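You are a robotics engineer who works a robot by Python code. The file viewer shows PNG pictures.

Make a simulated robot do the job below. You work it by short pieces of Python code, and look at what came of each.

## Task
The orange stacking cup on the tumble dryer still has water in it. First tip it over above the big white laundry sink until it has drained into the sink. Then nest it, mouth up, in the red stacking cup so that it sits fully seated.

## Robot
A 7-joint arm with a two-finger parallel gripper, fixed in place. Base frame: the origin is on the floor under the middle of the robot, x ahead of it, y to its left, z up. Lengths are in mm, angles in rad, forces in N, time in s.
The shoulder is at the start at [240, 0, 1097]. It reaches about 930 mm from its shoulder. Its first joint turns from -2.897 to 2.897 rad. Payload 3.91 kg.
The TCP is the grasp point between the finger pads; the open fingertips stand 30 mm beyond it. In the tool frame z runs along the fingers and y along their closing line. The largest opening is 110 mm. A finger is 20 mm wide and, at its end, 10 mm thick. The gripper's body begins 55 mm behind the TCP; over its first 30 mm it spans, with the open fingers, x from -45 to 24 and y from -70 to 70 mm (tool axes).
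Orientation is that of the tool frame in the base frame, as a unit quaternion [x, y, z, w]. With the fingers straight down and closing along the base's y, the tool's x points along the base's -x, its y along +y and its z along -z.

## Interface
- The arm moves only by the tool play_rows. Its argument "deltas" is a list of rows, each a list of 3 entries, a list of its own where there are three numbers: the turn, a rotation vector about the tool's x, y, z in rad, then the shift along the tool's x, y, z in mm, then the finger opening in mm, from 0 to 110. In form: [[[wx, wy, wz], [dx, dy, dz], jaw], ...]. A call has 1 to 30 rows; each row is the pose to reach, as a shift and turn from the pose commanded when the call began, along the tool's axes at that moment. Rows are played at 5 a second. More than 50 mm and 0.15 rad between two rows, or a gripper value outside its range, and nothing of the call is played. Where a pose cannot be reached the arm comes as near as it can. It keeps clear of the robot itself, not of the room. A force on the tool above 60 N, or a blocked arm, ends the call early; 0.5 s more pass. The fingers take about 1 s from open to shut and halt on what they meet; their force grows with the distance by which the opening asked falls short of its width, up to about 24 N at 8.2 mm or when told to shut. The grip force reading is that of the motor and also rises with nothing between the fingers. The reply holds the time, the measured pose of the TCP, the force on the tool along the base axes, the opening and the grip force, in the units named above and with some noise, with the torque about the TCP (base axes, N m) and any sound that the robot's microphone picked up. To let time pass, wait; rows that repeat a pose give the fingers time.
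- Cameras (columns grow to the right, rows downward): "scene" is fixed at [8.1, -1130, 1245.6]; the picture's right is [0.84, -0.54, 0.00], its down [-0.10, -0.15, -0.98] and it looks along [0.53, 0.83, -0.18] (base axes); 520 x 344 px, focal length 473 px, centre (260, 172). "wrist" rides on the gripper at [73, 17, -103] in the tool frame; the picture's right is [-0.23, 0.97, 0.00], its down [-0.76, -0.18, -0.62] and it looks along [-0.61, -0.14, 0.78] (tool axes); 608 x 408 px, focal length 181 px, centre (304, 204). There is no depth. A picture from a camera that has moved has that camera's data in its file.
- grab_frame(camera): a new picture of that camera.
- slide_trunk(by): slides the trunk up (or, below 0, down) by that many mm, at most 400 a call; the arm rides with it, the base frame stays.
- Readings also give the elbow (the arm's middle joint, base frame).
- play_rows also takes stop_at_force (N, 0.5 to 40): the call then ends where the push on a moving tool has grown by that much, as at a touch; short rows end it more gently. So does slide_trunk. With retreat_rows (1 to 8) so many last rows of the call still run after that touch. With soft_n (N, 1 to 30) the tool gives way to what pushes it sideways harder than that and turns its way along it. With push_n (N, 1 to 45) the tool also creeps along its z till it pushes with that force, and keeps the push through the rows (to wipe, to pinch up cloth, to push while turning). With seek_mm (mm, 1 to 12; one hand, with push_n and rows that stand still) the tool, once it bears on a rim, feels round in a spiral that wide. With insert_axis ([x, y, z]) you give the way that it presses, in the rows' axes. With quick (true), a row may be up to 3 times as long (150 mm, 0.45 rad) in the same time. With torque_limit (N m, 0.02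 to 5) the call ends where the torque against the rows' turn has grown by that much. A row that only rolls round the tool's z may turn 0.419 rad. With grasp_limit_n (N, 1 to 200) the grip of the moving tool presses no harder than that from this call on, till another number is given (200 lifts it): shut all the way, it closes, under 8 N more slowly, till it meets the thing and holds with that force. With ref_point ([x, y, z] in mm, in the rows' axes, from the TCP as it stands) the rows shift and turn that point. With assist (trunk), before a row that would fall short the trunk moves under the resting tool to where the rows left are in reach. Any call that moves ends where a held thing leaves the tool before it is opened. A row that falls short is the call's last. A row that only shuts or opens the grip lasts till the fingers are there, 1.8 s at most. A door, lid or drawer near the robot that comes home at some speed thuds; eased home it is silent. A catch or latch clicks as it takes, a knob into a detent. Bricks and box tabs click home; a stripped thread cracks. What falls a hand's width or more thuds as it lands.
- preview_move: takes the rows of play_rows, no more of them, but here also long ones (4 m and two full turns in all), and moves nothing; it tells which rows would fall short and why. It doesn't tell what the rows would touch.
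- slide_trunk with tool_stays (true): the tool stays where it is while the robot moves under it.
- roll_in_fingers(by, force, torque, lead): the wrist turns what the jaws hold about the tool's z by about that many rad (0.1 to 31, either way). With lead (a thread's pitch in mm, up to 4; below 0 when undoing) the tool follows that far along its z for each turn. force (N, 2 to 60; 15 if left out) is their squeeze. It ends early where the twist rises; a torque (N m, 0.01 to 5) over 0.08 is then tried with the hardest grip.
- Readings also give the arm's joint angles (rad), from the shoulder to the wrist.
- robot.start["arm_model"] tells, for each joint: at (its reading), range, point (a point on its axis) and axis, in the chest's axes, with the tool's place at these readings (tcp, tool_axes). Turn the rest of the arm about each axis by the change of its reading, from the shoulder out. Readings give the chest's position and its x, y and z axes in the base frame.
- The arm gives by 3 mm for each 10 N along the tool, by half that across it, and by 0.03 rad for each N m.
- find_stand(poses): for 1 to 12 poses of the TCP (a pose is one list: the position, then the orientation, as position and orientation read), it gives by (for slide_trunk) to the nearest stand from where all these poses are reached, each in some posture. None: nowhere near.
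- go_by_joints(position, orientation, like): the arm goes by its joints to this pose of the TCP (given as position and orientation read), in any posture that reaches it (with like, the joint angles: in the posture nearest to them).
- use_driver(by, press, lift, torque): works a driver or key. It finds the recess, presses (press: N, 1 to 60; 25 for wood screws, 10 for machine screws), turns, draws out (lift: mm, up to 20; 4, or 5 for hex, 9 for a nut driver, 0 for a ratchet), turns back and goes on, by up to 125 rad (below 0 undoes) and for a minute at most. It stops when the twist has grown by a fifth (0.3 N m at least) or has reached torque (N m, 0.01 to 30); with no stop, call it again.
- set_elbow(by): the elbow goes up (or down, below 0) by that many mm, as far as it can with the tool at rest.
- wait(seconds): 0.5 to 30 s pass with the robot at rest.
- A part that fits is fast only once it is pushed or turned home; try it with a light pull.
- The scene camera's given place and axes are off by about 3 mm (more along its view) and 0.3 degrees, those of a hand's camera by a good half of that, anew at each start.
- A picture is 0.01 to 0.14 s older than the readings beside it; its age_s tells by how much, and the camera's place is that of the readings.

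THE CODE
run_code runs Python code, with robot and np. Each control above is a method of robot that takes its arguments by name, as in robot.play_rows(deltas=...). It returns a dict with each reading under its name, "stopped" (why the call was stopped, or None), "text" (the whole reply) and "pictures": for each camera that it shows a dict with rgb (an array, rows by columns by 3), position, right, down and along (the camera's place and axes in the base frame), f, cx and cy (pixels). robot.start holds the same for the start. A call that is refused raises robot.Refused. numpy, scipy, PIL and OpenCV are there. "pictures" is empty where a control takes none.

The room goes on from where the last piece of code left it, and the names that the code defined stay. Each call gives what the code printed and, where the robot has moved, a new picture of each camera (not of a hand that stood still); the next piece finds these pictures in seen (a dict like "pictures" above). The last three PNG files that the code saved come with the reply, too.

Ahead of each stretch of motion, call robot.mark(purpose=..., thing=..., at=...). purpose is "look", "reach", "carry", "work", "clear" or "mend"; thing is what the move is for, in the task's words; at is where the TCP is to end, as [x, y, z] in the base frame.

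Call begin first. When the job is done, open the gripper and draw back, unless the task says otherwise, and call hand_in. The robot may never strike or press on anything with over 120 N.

Request:
begin()

```text
The code runs in /workdir/runs/start0.
time: 0.0
position: [485.7, 231.1, 1110.1]
orientation: [-0.001, 1.0, 0.0, 0.0]
wrist_force: [-0.6, 0.0, 1.0]
wrist_torque: [0.0, -0.03, -0.02]
finger_gap: 110.1
grasp_force: 0.1
joint angles: [-1.801, 1.669, 0.97, 2.157, -2.016, -1.998, -0.483]
elbow: [187.4, 355.1, 1153.2]
trunk travel left (down, up): [-612.0, 71.0]
chest position: [140.2, 0.1, 1096.6]
chest axes: [[1.0, -0.0004, 0.0], [0.0004, 1.0, 0.0], [0.0, 0.0, 1.0]]
at 0 s; pictures: scene, wrist
```

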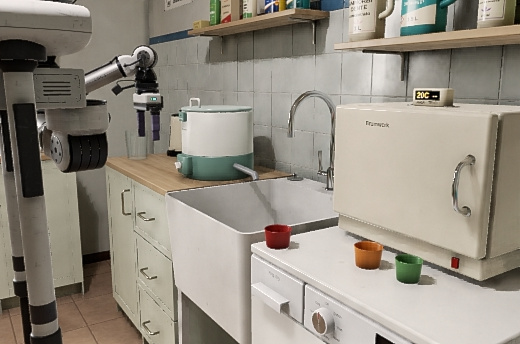

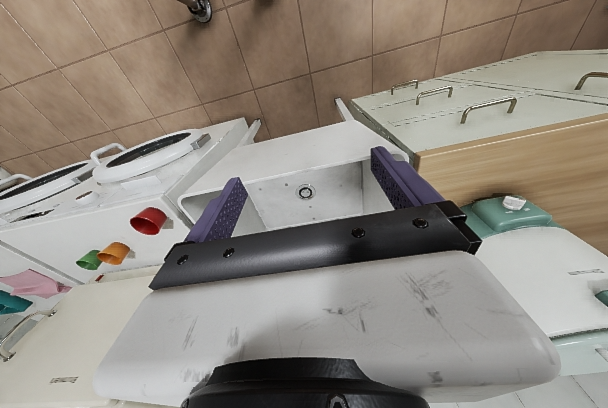

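```python
from PIL import Image
import json
s=robot.start
print(s.keys())
print(s['arm_model'])
for k,p in s['pictures'].items():
    print(k,{a:b for a,b in p.items() if a!='rgb'})
P0=s['pictures']
def crop(p,box,sc,name):
    im=Image.fromarray(p['rgb']).crop(box)
    im=im.resize((im.width*sc,im.height*sc),Image.BICUBIC); im.save(name)
crop(P0['scene'],(240,200,440,310),6,'a.png')
crop(P0['wrist'],(60,190,200,290),8,'b.png')
crop(P0['scene'],(0,0,520,344),3,'c.png')
```

```text
dict_keys(['stopped', 'text', 'time', 'position', 'orientation', 'wrist_force', 'wrist_torque', 'finger_gap', 'grasp_force', 'joint angles', 'elbow', 'trunk travel left (down, up)', 'chest position', 'chest axes', 'pictures', 'arm_model'])
{'at': [-1.80101, 1.66853, 0.97005, 2.15688, -2.01638, -1.9984, -0.48415], 'range': [[-2.86234, 2.86234], [-1.15192, 2.16421], [-2.56563, 2.56563], [0.03491, 2.56563], [-2.86234, 2.86234], [-2.00713, 2.00713], [-3.00197, 3.00197]], 'point': [[100.0, 0.0, 100.0], [100.0, 0.0, 0.0], [75.5, 104.6, 10.5], [47.0, 353.6, 55.0], [149.0, 335.8, 116.6], [346.1, 232.1, 218.1], [346.1, 232.1, 148.1]], 'axis': [[0.0, 0.0, -1.0], [0.9736, 0.2282, 0.0], [-0.2271, 0.969, 0.0976], [0.532, 0.2074, -0.8209], [0.8052, -0.4239, 0.4147], [-0.4657, -0.885, -0.0004], [0.0003, 0.0003, -1.0]], 'slides': [False, False, False, False, False, False, False], 'tcp': [346.2, 232.1, 13.1], 'tool_axes': [[-1.0, 0.0002, -0.0003], [0.0002, 1.0, 0.0003], [0.0003, 0.0003, -1.0]]}
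scene {'position': array([    8.1, -1130. ,  1245.6]), 'right': array([ 0.8405, -0.5417,  0.    ]), 'down': array([-0.0984, -0.1526, -0.9834]), 'along': array([ 0.5327,  0.8266, -0.1815]), 'f': 472.6, 'cx': 260.0, 'cy': 172.0, 'age_s': 0.088}
wrist {'position': array([ 413.9,  250. , 1211.9]), 'right': array([ 0.2275,  0.9738, -0.0015]), 'down': array([ 0.762 , -0.1771,  0.623 ]), 'along': array([ 0.6063, -0.1428, -0.7822]), 'f': 181.1, 'cx': 304.0, 'cy': 204.0, 'age_s': 0.106}
at 0 s; pictures: a.png, b.png, c.png
```

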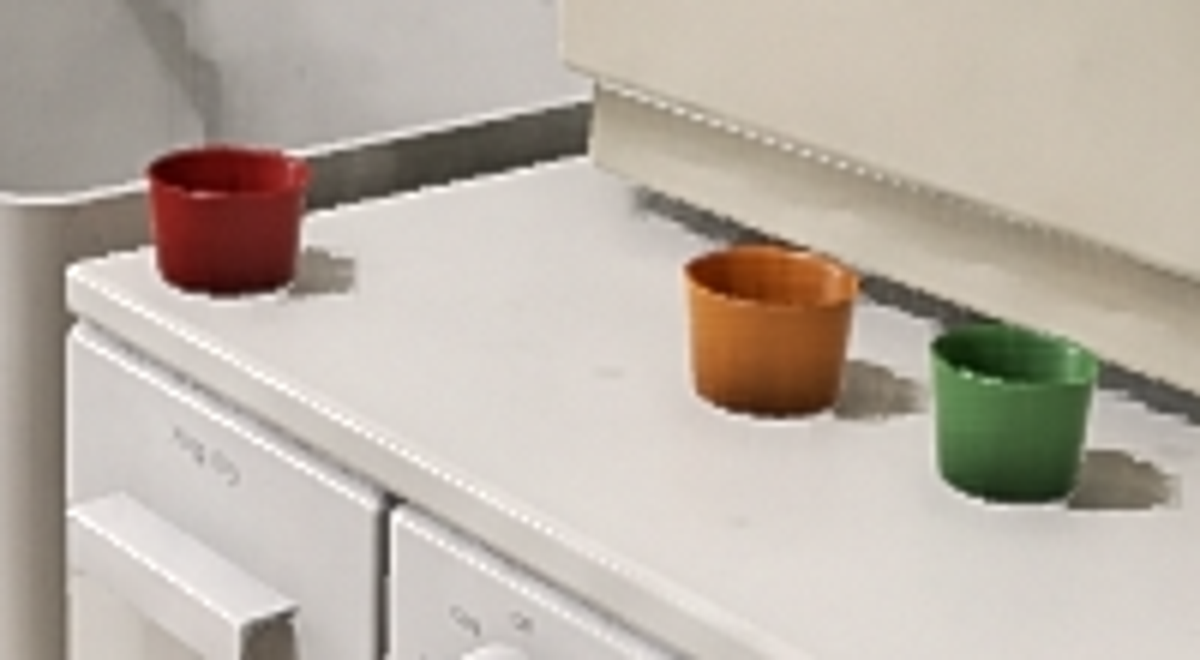

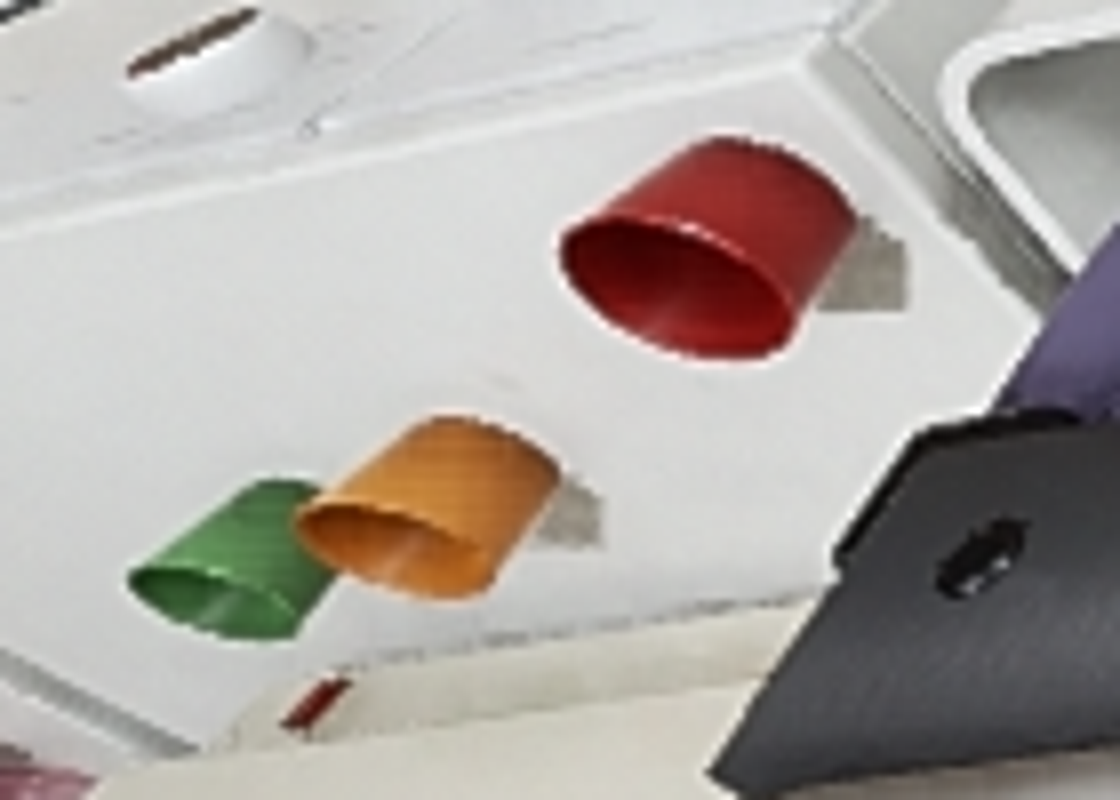

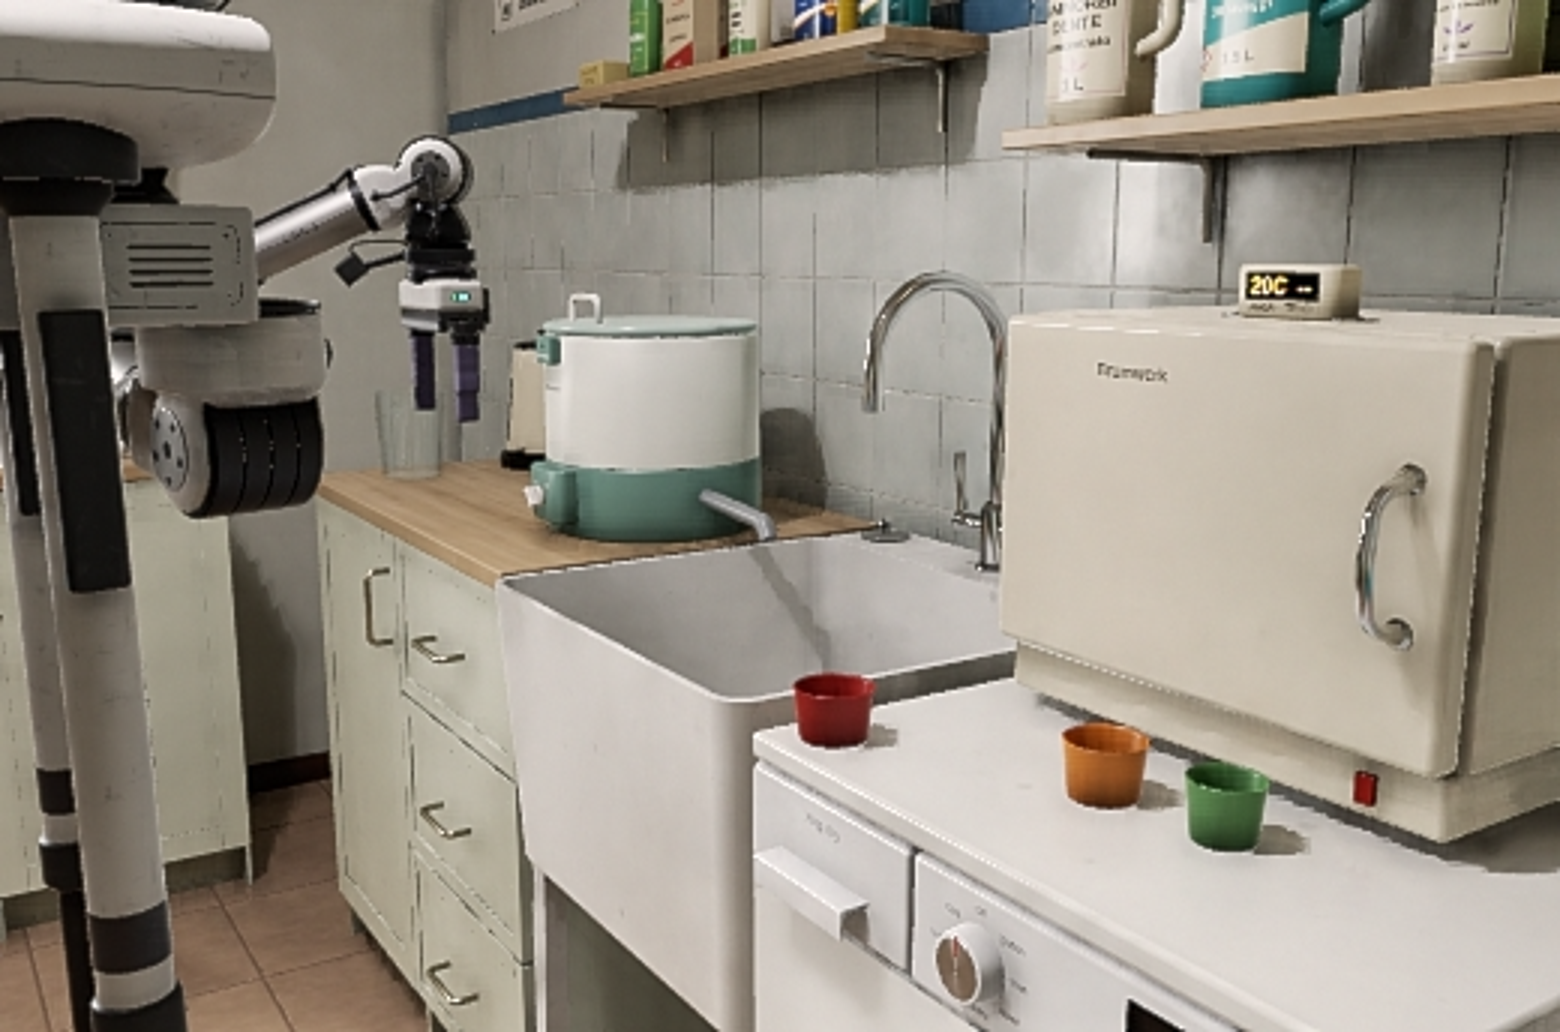

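```python
from scipy.spatial.transform import Rotation as Rot
from scipy.optimize import least_squares
import cv2
def ray(p,uv):
    d=p['along']+p['right']*(uv[0]-p['cx'])/p['f']+p['down']*(uv[1]-p['cy'])/p['f']
    return np.array(p['position'],float),d/np.linalg.norm(d)
def proj(p,X):
    X=np.atleast_2d(X)-p['position']; z=X@p['along']
    return np.stack([p['cx']+p['f']*(X@p['right'])/z,p['cy']+p['f']*(X@p['down'])/z],1)
def tri(*obs):
    A=np.zeros((3,3));b=np.zeros(3);R=[]
    for p,uv in obs:
        o,d=ray(p,uv);M=np.eye(3)-np.outer(d,d);A+=M;b+=M@o;R.append((o,M))
    X=np.linalg.solve(A,b)
    return X.round(1),[round(float(np.linalg.norm(M@(X-o))),1) for o,M in R]
def onz(p,uv,z):
    o,d=ray(p,uv);return (o+d*(z-o[2])/d[2]).round(1)
S,W=P0['scene'],P0['wrist']
sa=lambda x,y:(240+x/6,200+y/6)
wb=lambda x,y:(60+x/8,190+y/8)
print('red rim',tri((S,sa(229,170)),(W,wb(677,290))))
print('or rim',tri((S,sa(772,276)),(W,wb(394,551))))
print('gr rim',tri((S,sa(1014,355)),(W,wb(212,602))))
print('dryer corner',tri((S,sa(70,268)),(W,wb(803,65))))
print('switch',tri((S,(1366/3,789/3)),(W,wb(317,703))))
print('sink near corner',tri((S,(712/3,696/3)),(W,(179,198))))
print('sink far corner',tri((S,(500/3,580/3)),(W,(411,153))))
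crop(W,(150,100,450,280),5,'a.png')
crop(W,(0,200,200,408),5,'b.png')
```

```text
red rim (array([ 645.3, -216.4,  895.3]), [5.8, 5.8])
or rim (array([ 739.6, -428.2,  894.2]), [5.6, 5.6])
gr rim (array([ 751.5, -528.5,  893.6]), [5.4, 5.4])
dryer corner (array([ 600.4, -166.2,  848.7]), [4.4, 4.4])
switch (array([ 832.6, -578.8,  884.8]), [5.3, 5.3])
sink near corner (array([ 599.1, -100.7,  866. ]), [2.1, 2.1])
sink far corner (array([610.2, 424.1, 865.2]), [5.5, 5.5])
at 0 s; pictures: a.png, b.png
```

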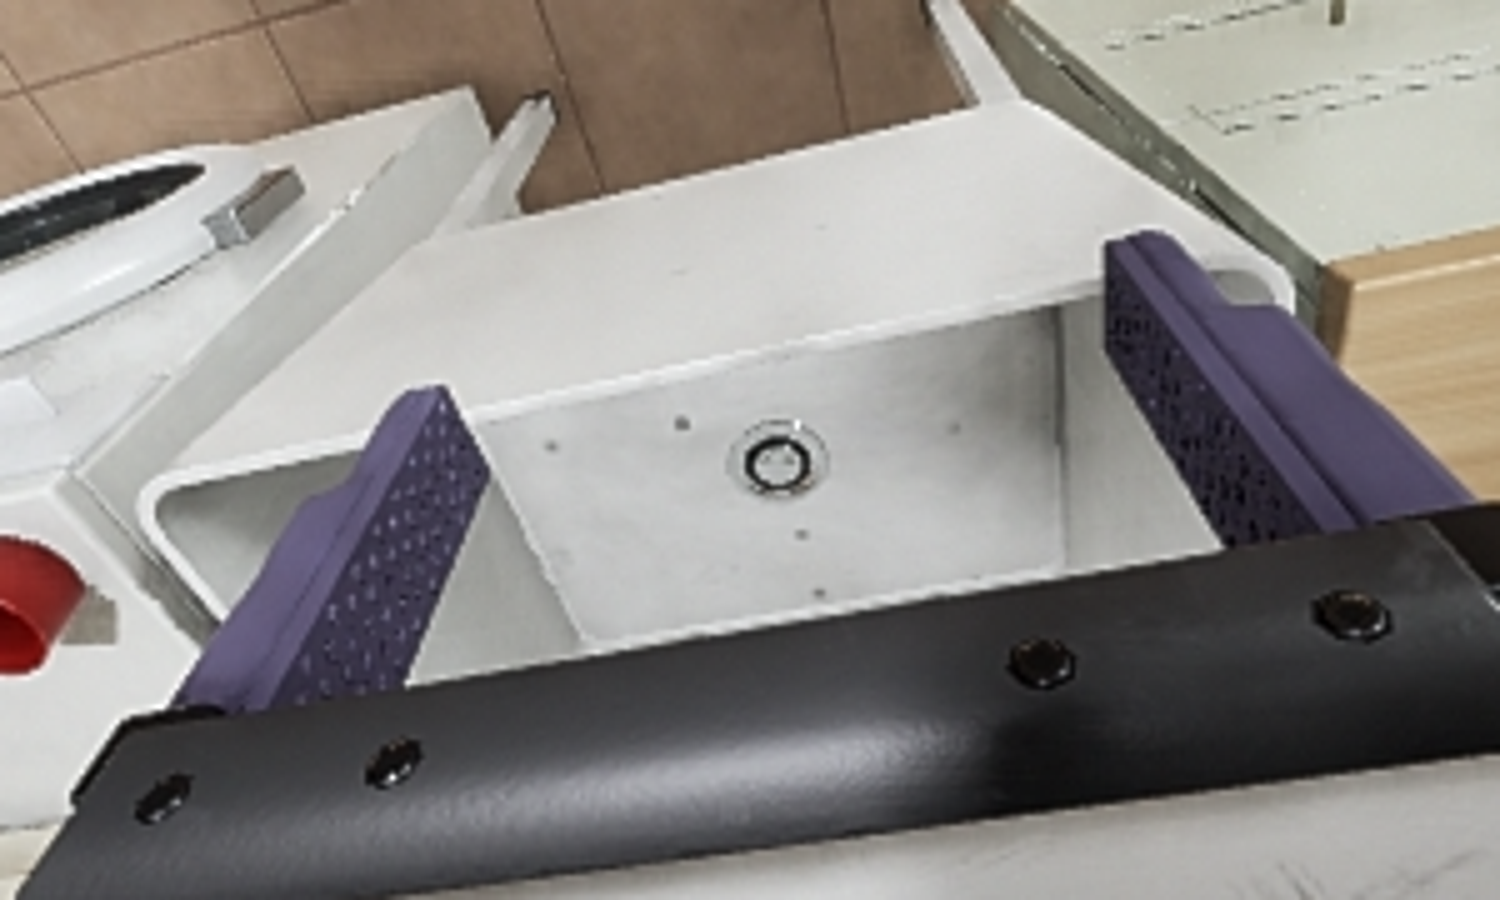

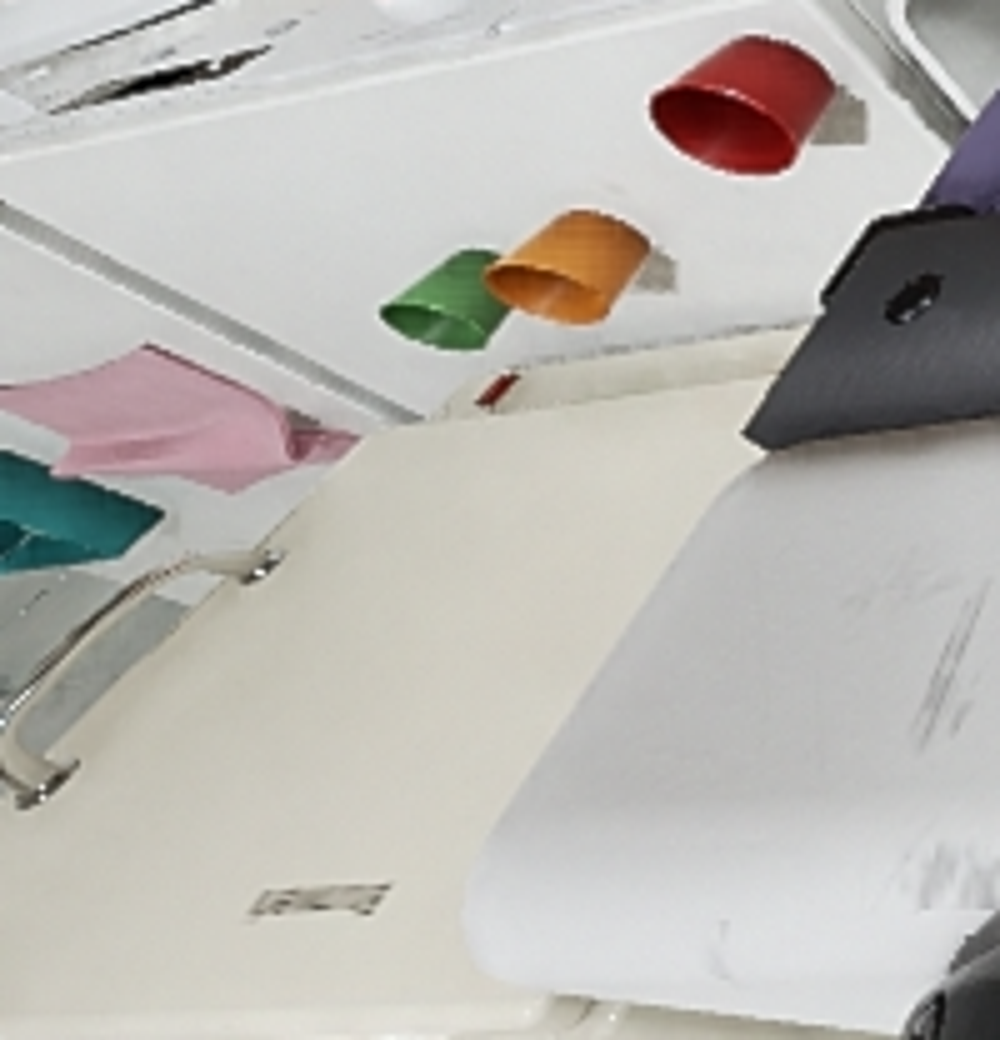

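```python
def avg(cam,n=8):
    ps=[robot.grab_frame(camera=cam)['pictures'][cam] for _ in range(n)]
    p=dict(ps[-1]); p['rgb']=np.mean([q['rgb'].astype(float) for q in ps],0).round().astype(np.uint8)
    for k in ['position','right','down','along']: p[k]=np.mean([q[k] for q in ps],0)
    return p
S0=avg('scene');W0=avg('wrist')
print({a:b for a,b in W0.items() if a!='rgb'})
crop(S0,(255,215,305,260),16,'a.png')
crop(S0,(345,232,430,292),14,'b.png')
crop(W0,(70,200,175,275),12,'c.png')
print('cab lower left',onz(S,(1015/3,681/3),858),'lower right',onz(S,(1448/3,840/3),858))
print('handle low',tri((S,(1400/3,634/3)),(W,(258/5,200+567/5))),'handle hi',tri((S,(1412/3,480/3)),(W,(45/5,200+785/5))))
print('logo',tri((S,(1133/3,373/3)),(W,(320/5,200+900/5))))
for uv in [(872/3,410/3),(935/3,275/3),(990/3,570/3)]:
    o,d=ray(S,uv);print('tap',(o+d*(160-o[1])/d[1]).round())
print('drain',[onz(W,(150+778/5,100+462/5),z) for z in (500,550,600)])
print('sink bottom',tri((S,(533/3,862/3)),(W,(150+1025/5,100+100/5))))
```

```text
{'position': array([ 413.9,  250. , 1211.9]), 'right': array([ 0.2275,  0.9738, -0.0015]), 'down': array([ 0.762 , -0.1771,  0.623 ]), 'along': array([ 0.6063, -0.1428, -0.7822]), 'f': 181.1, 'cx': 304.0, 'cy': 204.0, 'age_s': 0.106}
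cab lower left [ 873.2 -188.3  858. ] lower right [ 872.8 -618.1  858. ]
handle low (array([ 815. , -606.5, 1001.8]), [5.4, 5.4]) handle hi (array([ 815.7, -606.3, 1101.5]), [5.1, 5.1])
logo (array([ 817.2, -368.2, 1150.8]), [6.2, 6.2])
tap [ 963.  160. 1072.]
tap [1051.  160. 1222.]
tap [1146.  160.  864.]
drain [array([898.4, 143.6, 500. ]), array([864.4, 151.1, 550. ]), array([830.3, 158.6, 600. ])]
sink bottom (array([623.6, 386.2, 522. ]), [5.7, 5.7])
at 0 s; pictures: a.png, b.png, c.png
```

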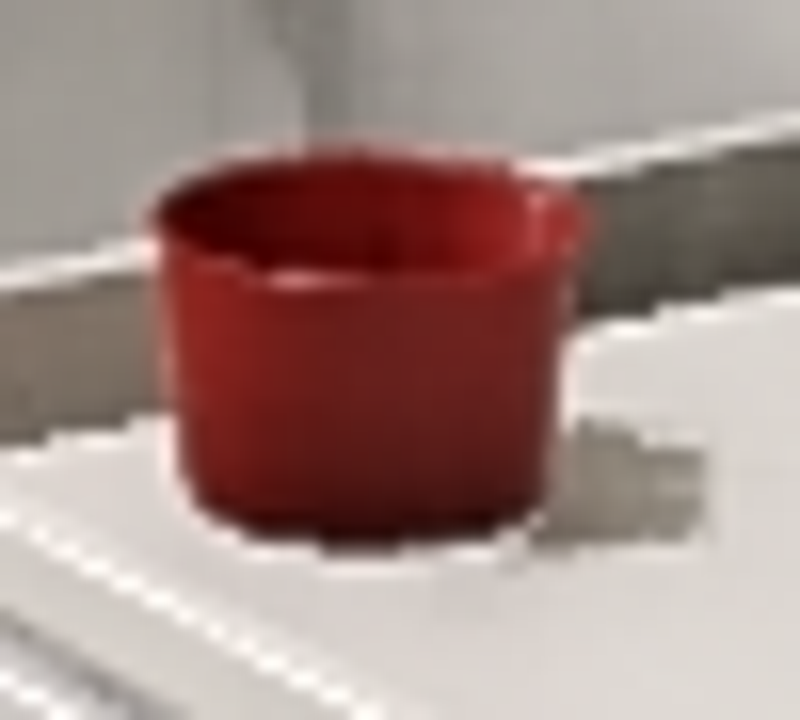

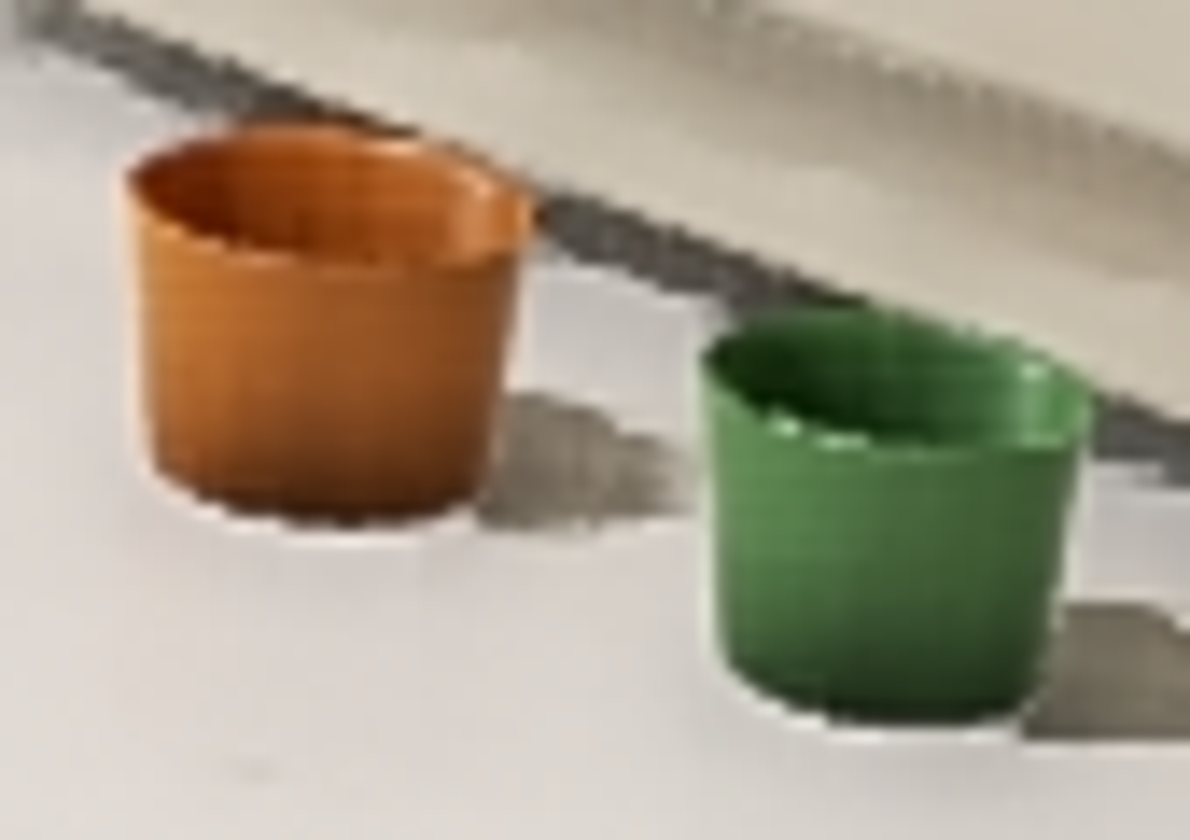

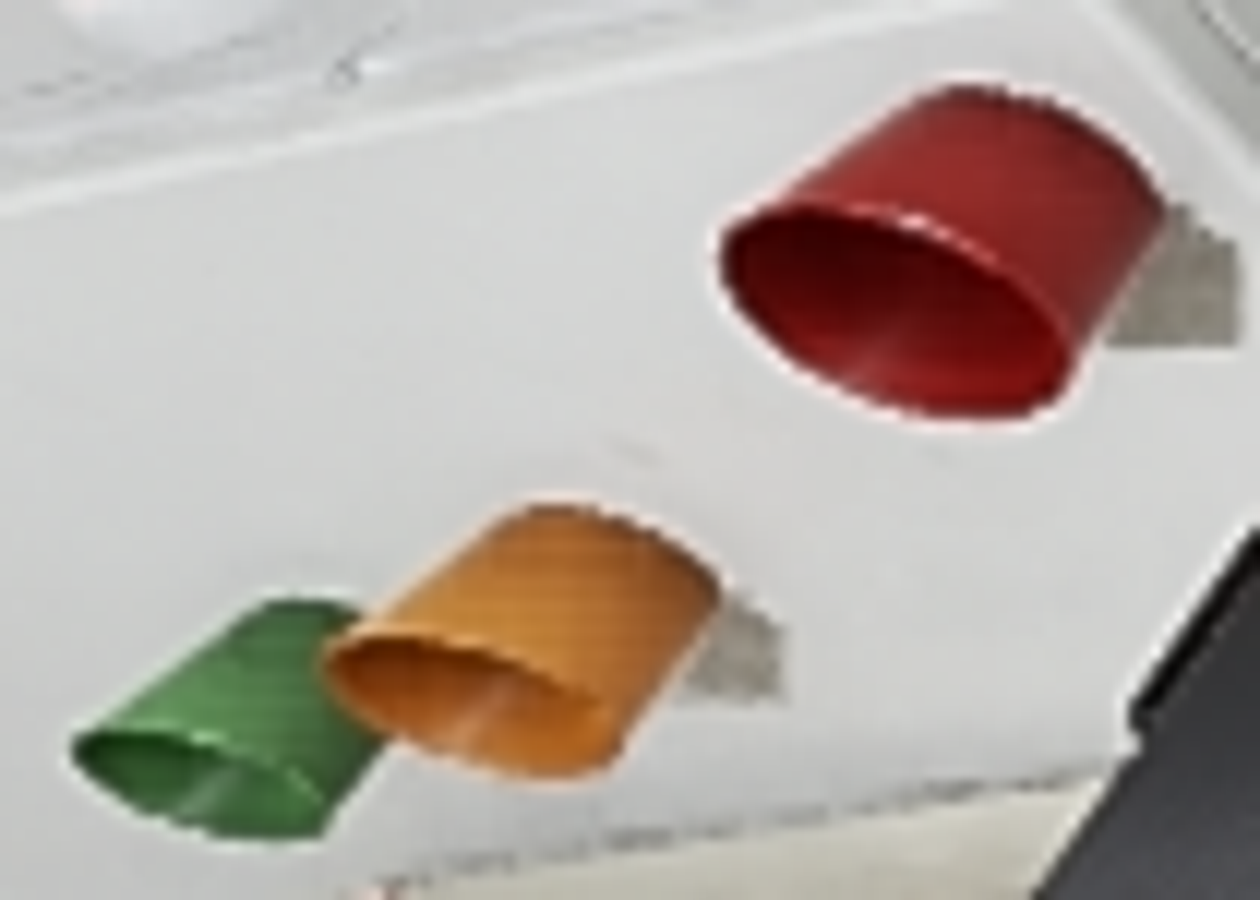

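```python
from scipy.spatial import ConvexHull
def cmask(p,col,sc=4):
    im=cv2.resize(p['rgb'],None,fx=sc,fy=sc,interpolation=cv2.INTER_CUBIC)
    h=cv2.cvtColor(im,cv2.COLOR_RGB2HSV).astype(int)
    H,Sa,V=h[...,0],h[...,1],h[...,2]
    if col=='red': m=((H<5)|(H>170))&(Sa>85)
    if col=='orange': m=(H>=6)&(H<22)&(Sa>100)
    if col=='green': m=(H>40)&(H<75)&(Sa>60)
    return (m&(V>25)).astype(np.uint8)
def contour(p,col,near,sc=4):
    m=cmask(p,col,sc);m=cv2.morphologyEx(m,cv2.MORPH_CLOSE,np.ones((5,5),np.uint8))
    cs,_=cv2.findContours(m,cv2.RETR_EXTERNAL,cv2.CHAIN_APPROX_NONE)
    uv=proj(p,near)[0]*sc
    c=max([c for c in cs if len(c)>60],key=lambda c:cv2.pointPolygonTest(c,(float(uv[0]),float(uv[1])),True))
    return (c[:,0,:]+0.5)/sc
TH=np.linspace(0,2*np.pi,72,endpoint=False)
def circ(c,r,R=np.eye(3)): return np.array(c)+(np.stack([r*np.cos(TH),r*np.sin(TH),0*TH],1))@R.T
def hulld(uv,pts):
    e=ConvexHull(uv).equations; return (pts@e[:,:2].T+e[:,2]).max(1)
def sild(p,pts,c,rt,rb,h,R=np.eye(3)):
    c=np.array(c);return hulld(proj(p,np.vstack([circ(c,rt,R),circ(c-h*R[:,2],rb,R)])),pts)
init={'red':[645,-216,895],'orange':[740,-428,894],'green':[751,-528,894]}
for col,c in init.items():
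    for nm,p in (('S',S0),('W',W0)):
        pts=contour(p,col,np.array(c))
        r=least_squares(lambda v:sild(p,pts,[v[0],v[1],850+v[4]],v[2],v[3],v[4]),[c[0],c[1],31,27,46],loss='cauchy',f_scale=0.4)
        print(col,nm,r.x.round(1),np.median(abs(r.fun)).round(2))
AM=s['arm_model'];Q0=np.array(AM['at']);RNG=np.array(AM['range'])
def fk(q,chest=np.array(s['chest position']),allp=False):
    R=np.eye(3);t=np.zeros(3);pts=[]
    for i in range(7):
        a=np.array(AM['axis'][i]);p=np.array(AM['point'][i]);pts.append(R@p+t+chest)
        Ri=Rot.from_rotvec(a/np.linalg.norm(a)*(q[i]-Q0[i])).as_matrix()
        t=R@(p-Ri@p)+t;R=R@Ri
    P=R@np.array(AM['tcp'])+t+chest;Rt=R@np.array(AM['tool_axes']).T
    return (P,Rt,np.array(pts)) if allp else (P,Rt)
print(fk(Q0,allp=True))
```

```text
red S [ 659.1 -202.2   33.7   27.5   43. ] 0.12
red W [ 641.  -212.5   31.    25.4   42.8] 0.09
orange S [ 752.7 -419.2   30.2   25.7   45.5] 0.15
orange W [ 734.  -420.2   29.6   23.4   42.8] 0.17
green S [ 764.1 -521.3   26.2  -21.3   44. ] 0.13
green W [ 746.9 -521.1   24.6   18.9   41.1] 0.15
(array([ 486.4,  232.2, 1109.7]), array([[-1.e+00,  2.e-04,  3.e-04],
       [ 2.e-04,  1.e+00,  3.e-04],
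       [-3.e-04,  3.e-04, -1.e+00]]), array([[2.4020e+02, 1.0000e-01, 1.1966e+03],
       [2.4020e+02, 1.0000e-01, 1.0966e+03],
       [2.1570e+02, 1.0470e+02, 1.1071e+03],
       [1.8720e+02, 3.5370e+02, 1.1516e+03],
       [2.8920e+02, 3.3590e+02, 1.2132e+03],
       [4.8630e+02, 2.3220e+02, 1.3147e+03],
       [4.8630e+02, 2.3220e+02, 1.2447e+03]]))
at 0 s; pictures: none, as the robot has not moved
```

```python
from scipy.spatial.transform import Slerp
last=s
def Rtool(yaw,pitch,up=False):
    a,p=np.radians([yaw,pitch]);z=np.array([np.cos(p)*np.cos(a),np.cos(p)*np.sin(a),-np.sin(p)])
    y=np.array([-np.sin(a),np.cos(a),0])*(-1 if up else 1)
    return np.stack([np.cross(y,z),y,z],1)
def cur(): return np.array(last['position'],float),Rot.from_quat(last['orientation']).as_matrix()
def rows_for(poses,base=None):
    P,R=base if base is not None else cur()
    return [[Rot.from_matrix(R.T@Ri).as_rotvec().tolist(),(R.T@(np.array(Pi)-P)).tolist(),float(j)] for Pi,Ri,j in poses]
def at(c,R,j=80,d=20): return (np.array(c,float)-d*R[:,2],R,j)
def plan(yg,p,up,yp,tilt=125,yr=None):
    yr=yg if yr is None else yr
    L=[]
    if up:
        L.append(at([580,0,1080],Rtool(up*70,90)))
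        L.append(at([640,-200,1040],Rtool(yg,70,True)@Rot.from_rotvec([0,0,up*0.8]).as_matrix()))
    else: L.append(at([600,-100,1050],Rtool(yg/2,(90+p)/2)))
    u=bool(up)
    L+=[at([725,-415,960],Rtool(yg,p,u)),at([740,-425,894],Rtool(yg,p,u)),at([730,-400,1000],Rtool(yg,p,u)),
        at([740,100,990],Rtool(yp,p,u)),at([750,130,930],Rtool(yp,p+tilt/2,u)),at([750,130,900],Rtool(yp,p+tilt,u)),
        at([750,130,930],Rtool(yp,p+tilt/2,u)),at([700,0,990],Rtool(yp,p,u)),at([645,-214,970],Rtool(yr,p,u)),at([645,-214,905],Rtool(yr,p,u))]
    return L
for args in [(-40,45,0,-90),(-40,45,0,-60),(-40,35,1,-90),(-40,35,-1,-90),(-20,35,1,90),(-20,35,-1,90),(-20,45,0,90)]:
    try: print(args,robot.preview_move(deltas=rows_for(plan(*args)))['text'],'\n')
    except robot.Refused as e: print(args,'ref',e)
```

```text
(-40, 45, 0, -90) every row is in reach 

(-40, 45, 0, -60) would fall short: row 7 (row 7: joint 3, 6 at its end (1 is at the shoulder); short by 6.0 mm and 0.14 rad; another posture of the arm reaches the last pose; with assist the robot looks for a place from which the rows are in reach) 

(-40, 35, 1, -90) would fall short: row 2, 3, 4, 5, 6, 11, 12 (row 2: joint 2, 7 at its end (1 is at the shoulder); short by 6.0 mm and 0.017 rad; another posture of the arm reaches the last pose; with assist the robot looks for a place from which the rows are in reach) 

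(-40, 35, -1, -90) would fall short: row 11, 12 (row 11: the arm would meet the robot's body; short by 91.0 mm and 0.349 rad; another posture of the arm reaches the last pose; with assist the robot looks for a place from which the rows are in reach) 

(-20, 35, 1, 90) would fall short: row 2, 3, 4, 5, 6, 11, 12 (row 2: joint 2, 7 at its end (1 is at the shoulder); short by 68.0 mm and 0.279 rad; another posture of the arm reaches the last pose; with assist the robot looks for a place from which the rows are in reach) 

(-20, 35, -1, 90) every row is in reach 

(-20, 45, 0, 90) every row is in reach
at 0 s; pictures: scene, wrist
```

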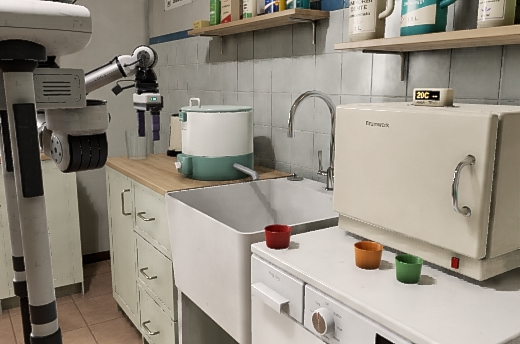

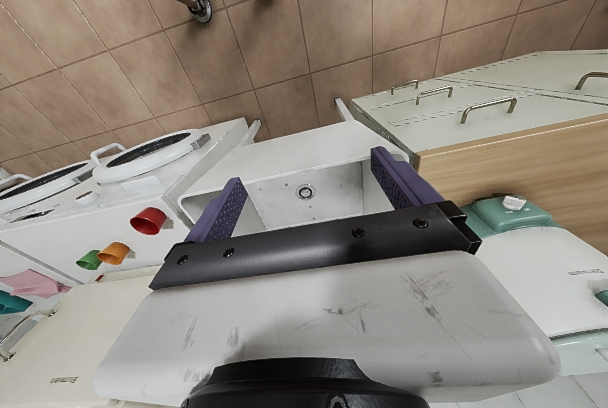

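```python
from scipy.interpolate import CubicSpline
from scipy.spatial.transform import RotationSpline
CMD=[*cur(),110.]
def ease(n):
    t=np.arange(1,n+1)/n; return 0.5-0.5*np.cos(np.pi*t)
def play(poses,show=True,**kw):
    global last,CMD
    last=robot.play_rows(deltas=rows_for(poses,CMD[:2]),**kw)
    if last['stopped'] is None: CMD=[np.array(poses[-1][0],float),poses[-1][1],poses[-1][2]]
    else: CMD=[*cur(),poses[-1][2]]
    P,R=cur()
    if show: print(last['text'],'\nerr',(P-poses[-1][0]).round(1),Rot.from_matrix(R@poses[-1][1].T).as_rotvec().round(4))
    return last
def line(goal,n,bulge=(0,0,0),frm=None):
    P0_,R0_,j0=frm or CMD;P1,R1,j1=goal
    sl=Slerp([0,1],Rot.from_matrix([R0_,R1]))
    return [(P0_+(P1-P0_)*u+4*u*(1-u)*np.array(bulge),sl(min(u,1)).as_matrix(),j0+(j1-j0)*u) for u in ease(n)]
RG=Rtool(-35,45)
goal=at(np.array([740,-425,894])-70*RG[:,2],RG,86)
ps=line(goal,24,bulge=(25,0,25))
pv=robot.preview_move(deltas=rows_for(ps,CMD[:2]))['text'];print(pv)
if 'every row' in pv:
    robot.mark(purpose='reach',thing='orange stacking cup',at=goal[0].tolist())
    play(ps)
```

```text
every row is in reach
time: 5.3
position: [686.5, -386.8, 954.4]
orientation: [0.279, 0.88, -0.115, 0.367]
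wrist_force: [-0.2, 0.5, 0.4]
wrist_torque: [0.01, 0.02, 0.0]
finger_gap: 84.8
grasp_force: 0.0
joint angles: [-0.243, 1.782, 1.696, 2.005, -0.92, -1.114, -1.391]
elbow: [591.4, 53.1, 1168.4]
joints allow a turn about the tool's z of: [4.538, -4.189]
trunk travel left (down, up): [-612.0, 71.0]
chest position: [139.7, 0.8, 1095.5]
chest axes: [[1.0, 0.0, 0.0], [0.0, 1.0, 0.0], [0.0, 0.0, 1.0]] 
err [-1.4  1.7 -3.2] [-0.0004 -0.0047 -0.0022]
at 5 s; pictures: scene, wrist
```

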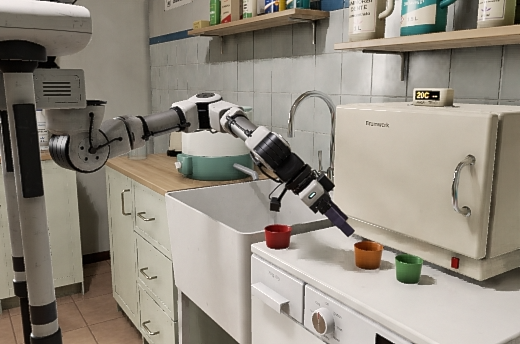

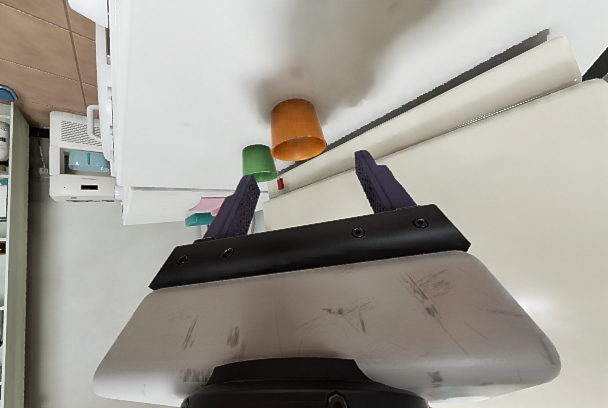

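```python
S1=avg('scene',4);W1=avg('wrist',4)
g=robot.grab_frame(camera='wrist');print(g['text'])
print({a:b for a,b in W1.items() if a!='rgb'})
P,R=cur();print('cam in tool',R.T@(W1['position']-P))
crop(W1,(225,85,405,215),7,'a.png')
crop(S1,(255,160,430,295),7,'b.png')
c=np.array([740,-425,894.])
for col,c in (('orange',[740,-425,894.]),('green',[751,-526,894.])):
    pts=contour(W1,col,np.array(c))
    for zb in (847,850,853):
        r=least_squares(lambda v:sild(W1,pts,[v[0],v[1],zb+v[4]],v[2],v[3],v[4]),[c[0],c[1],31,27,46],loss='cauchy',f_scale=0.4)
        print(col,zb,r.x.round(1),np.median(abs(r.fun)).round(2))
for sy in (-1,1):
    for sx in (-10,10):
        X=P+R@np.array([sx,sy*last['finger_gap']/2,30])
        print(sy,sx,X.round(1),((proj(W1,X)-[225,85])*7).round(),((proj(S1,X)-[255,160])*7).round())
```

```text
taken
{'position': array([ 595.4, -300.8,  977.3]), 'right': array([0.6912, 0.7041, 0.1627]), 'down': array([-0.0255, -0.2013,  0.9792]), 'along': array([ 0.7222, -0.6809, -0.1211]), 'f': 181.1, 'cx': 304.0, 'cy': 204.0, 'age_s': 0.082}
cam in tool [  71.08925467   17.97833576 -104.1283694 ]
orange 847 [ 742.2 -432.5   30.4   25.7   47. ] 0.19
orange 850 [ 738.8 -429.5   29.7   25.1   45.9] 0.19
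orange 853 [ 735.5 -426.5   29.    24.5   44.8] 0.19
green 847 [ 754.7 -534.    25.5   20.2   43.6] 0.15
green 850 [ 751.  -528.6   25.    19.7   42.6] 0.15
green 853 [ 747.3 -523.3   24.4   19.2   41.6] 0.15
-1 -10 [ 685.3 -437.8  940.3] [[239. 747.]] [[685. 512.]]
-1 10 [ 673.8 -429.6  926.1] [[175. 612.]] [[636. 557.]]
1 -10 [ 734.1 -368.4  940.5] [[909. 614.]] [[645. 431.]]
1 10 [ 722.6 -360.3  926.3] [[898. 456.]] [[600. 473.]]
at 5 s; pictures: a.png, b.png
```

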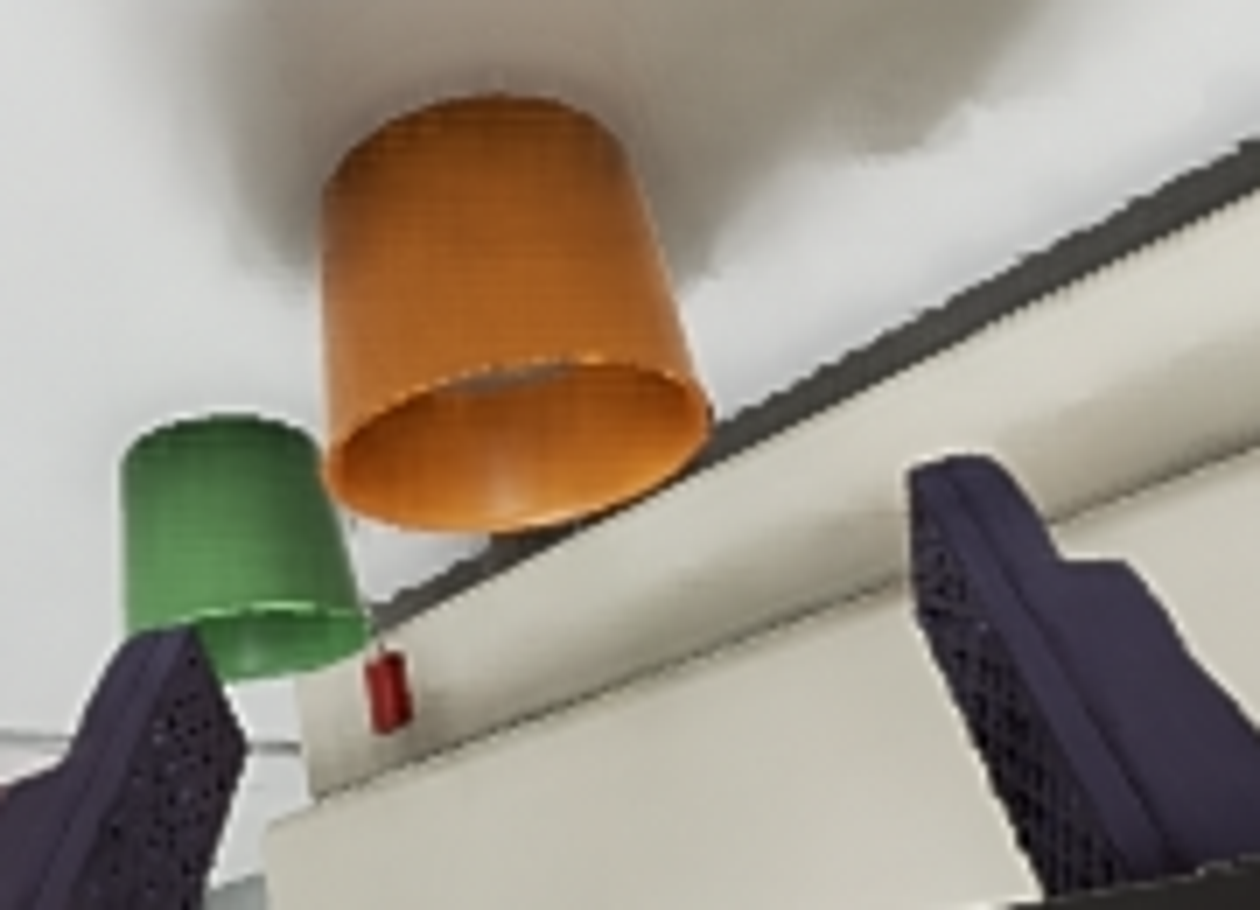

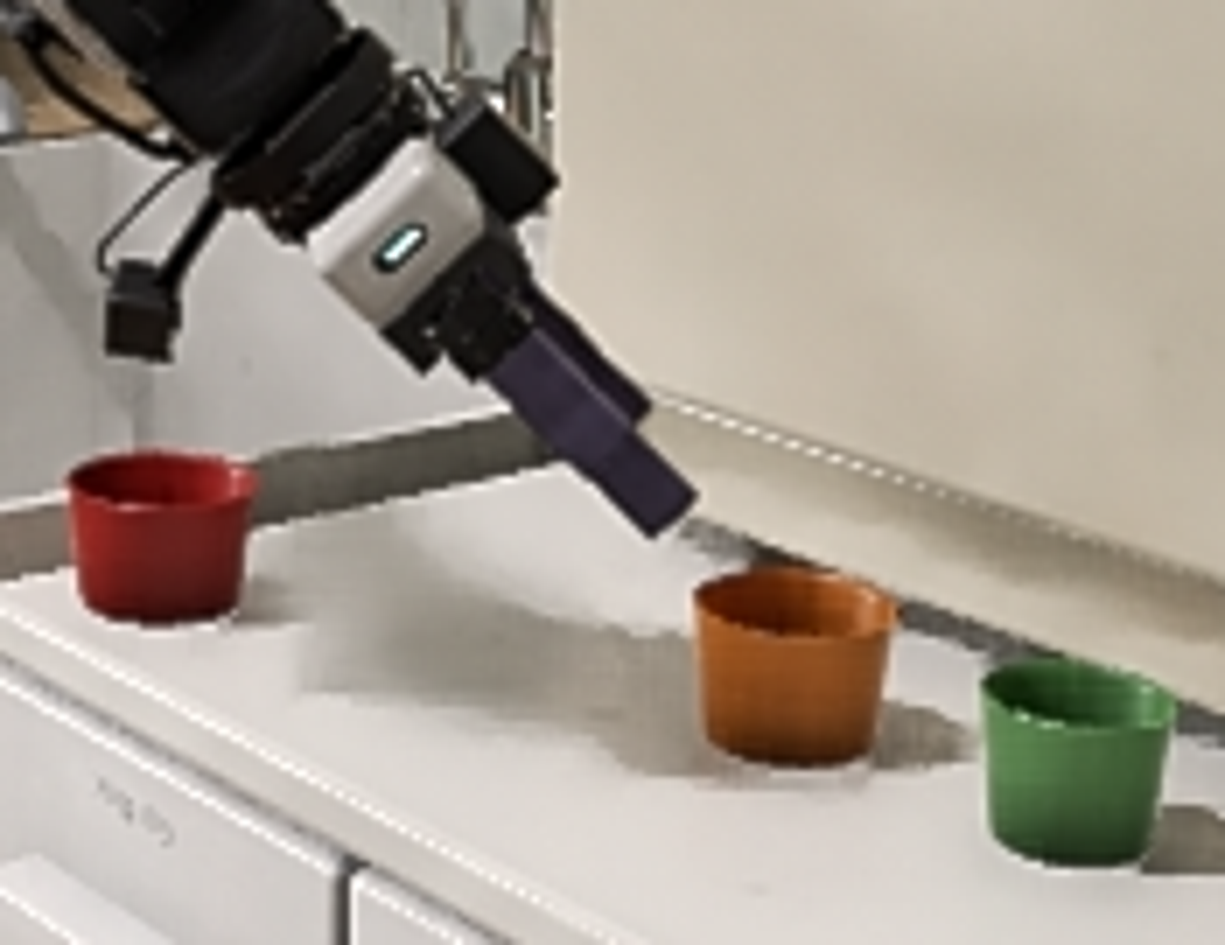

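```python
def adj(p,w,dt=(0,0,0)):
    q=dict(p);Rw=Rot.from_rotvec(w).as_matrix()
    for k in ('right','down','along'): q[k]=Rw@p[k]
    q['position']=p['position']+np.array(dt);return q
P1,R1=cur();gap=last['finger_gap']
tips=np.array([P1+R1@np.array(v) for v in ([-10,-gap/2-8,30],[10,-gap/2-8,30],[-10,gap/2+2,30])])
tipuv=np.array([[697,497],[652,538],[652,408]])/7+[255,160]
init={'red':[645,-216,895],'orange':[739,-429,895],'green':[751,-528,893]}
C={(col,nm):contour(p,col,np.array(c,float)) for col,c in init.items() for nm,p in (('S',S0),('W0',W0),('W1',W1)) if not(col=='red' and nm=='W1')}
def res(v):
    cams={'S':adj(S0,v[0:3],v[3:6]),'W0':adj(W0,v[6:9]),'W1':adj(W1,v[9:12])};zb=v[12];out=[]
    for i,col in enumerate(init):
        x,y,rt,rb,h=v[13+5*i:18+5*i]
        for nm,p in cams.items():
            if (col,nm) in C:
                d=sild(p,C[col,nm][::4],[x,y,zb+h],rt,rb,h);out.append(np.tanh(d/0.7)*0.7*1.5)
    out.append((proj(cams['S'],tips)-tipuv).ravel()/0.6)
    out+= [v[0:3]/0.006,v[3:6]/3,v[6:9]/0.004,v[9:12]/0.004]
    return np.concatenate(out)
v0=np.r_[np.zeros(12),850,645,-216,32.5,27,45,739,-429,29.7,25,45,751,-528,25,20,43]
r=least_squares(res,v0,x_scale=np.r_[[.002]*3,[1]*3,[.002]*6,[1]*16]);V=r.x
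print(V[:12].round(4),V[12]);print(V[13:].reshape(3,5).round(1))
print(proj(adj(S0,V[:3],V[3:6]),tips)-tipuv)
```

```text
[-6.1000e-03  1.7000e-03  3.0000e-03  1.9282e+00  2.2001e+00 -2.3719e+00
 -4.1000e-03 -2.2000e-03 -7.0000e-04  5.0000e-04  3.2000e-03 -2.7000e-03] 849.3019907115157
[[ 644.2 -219.3   31.7   26.7   42.2]
 [ 738.3 -430.    29.7   25.1   45.9]
 [ 750.5 -529.6   25.3   20.1   42.7]]
[[ 0.04394019  0.09023934]
 [-0.6368887   0.68534992]
 [ 0.07527697 -0.26338865]]
at 5 s; pictures: none, as the robot has not moved
```

```python
OC=np.array([738.8,-429.7,895.0]);GP=np.array([1.5,0,21.5])
err=cur()[0]-CMD[0]
tgt=OC-RG@GP
robot.mark(purpose='reach',thing='orange stacking cup',at=tgt.tolist())
play(line((tgt-err,RG,76),8))
W2=avg('wrist',3);S2=avg('scene',3)
P,R=cur();pts=contour(W2,'orange',OC)
r=least_squares(lambda v:sild(W2,pts,v,29.7,25.1,45.9),OC,loss='cauchy',f_scale=0.4)
print(r.x.round(1),np.median(abs(r.fun)),'in tool',(R.T@(r.x-P)).round(1))
crop(W2,(215,85,395,245),6,'a.png')
crop(S2,(255,160,430,295),7,'b.png')
```

```text
time: 7.3
position: [727.7, -421.9, 913.0]
orientation: [0.279, 0.881, -0.114, 0.365]
wrist_force: [-0.7, -0.2, 0.0]
wrist_torque: [0.05, -0.02, 0.0]
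finger_gap: 76.5
grasp_force: 0.1
joint angles: [-0.134, 1.693, 1.768, 1.798, -0.864, -1.038, -1.333]
elbow: [599.3, 13.1, 1133.9]
joints allow a turn about the tool's z of: [4.712, -4.363]
trunk travel left (down, up): [-612.0, 71.0]
chest position: [140.5, -0.4, 1098.3]
chest axes: [[1.0, 0.0, 0.0], [0.0, 1.0, 0.0001], [0.0, -0.0001, 1.0]] 
err [-0.9  1.4 -1.5] [ 0.0027 -0.001  -0.0014]
[ 740.8 -433.1  892.5] 0.5548817383628943 in tool [ 2.4 -1.7 26.6]
at 7 s; pictures: scene, wrist, a.png, b.png
```

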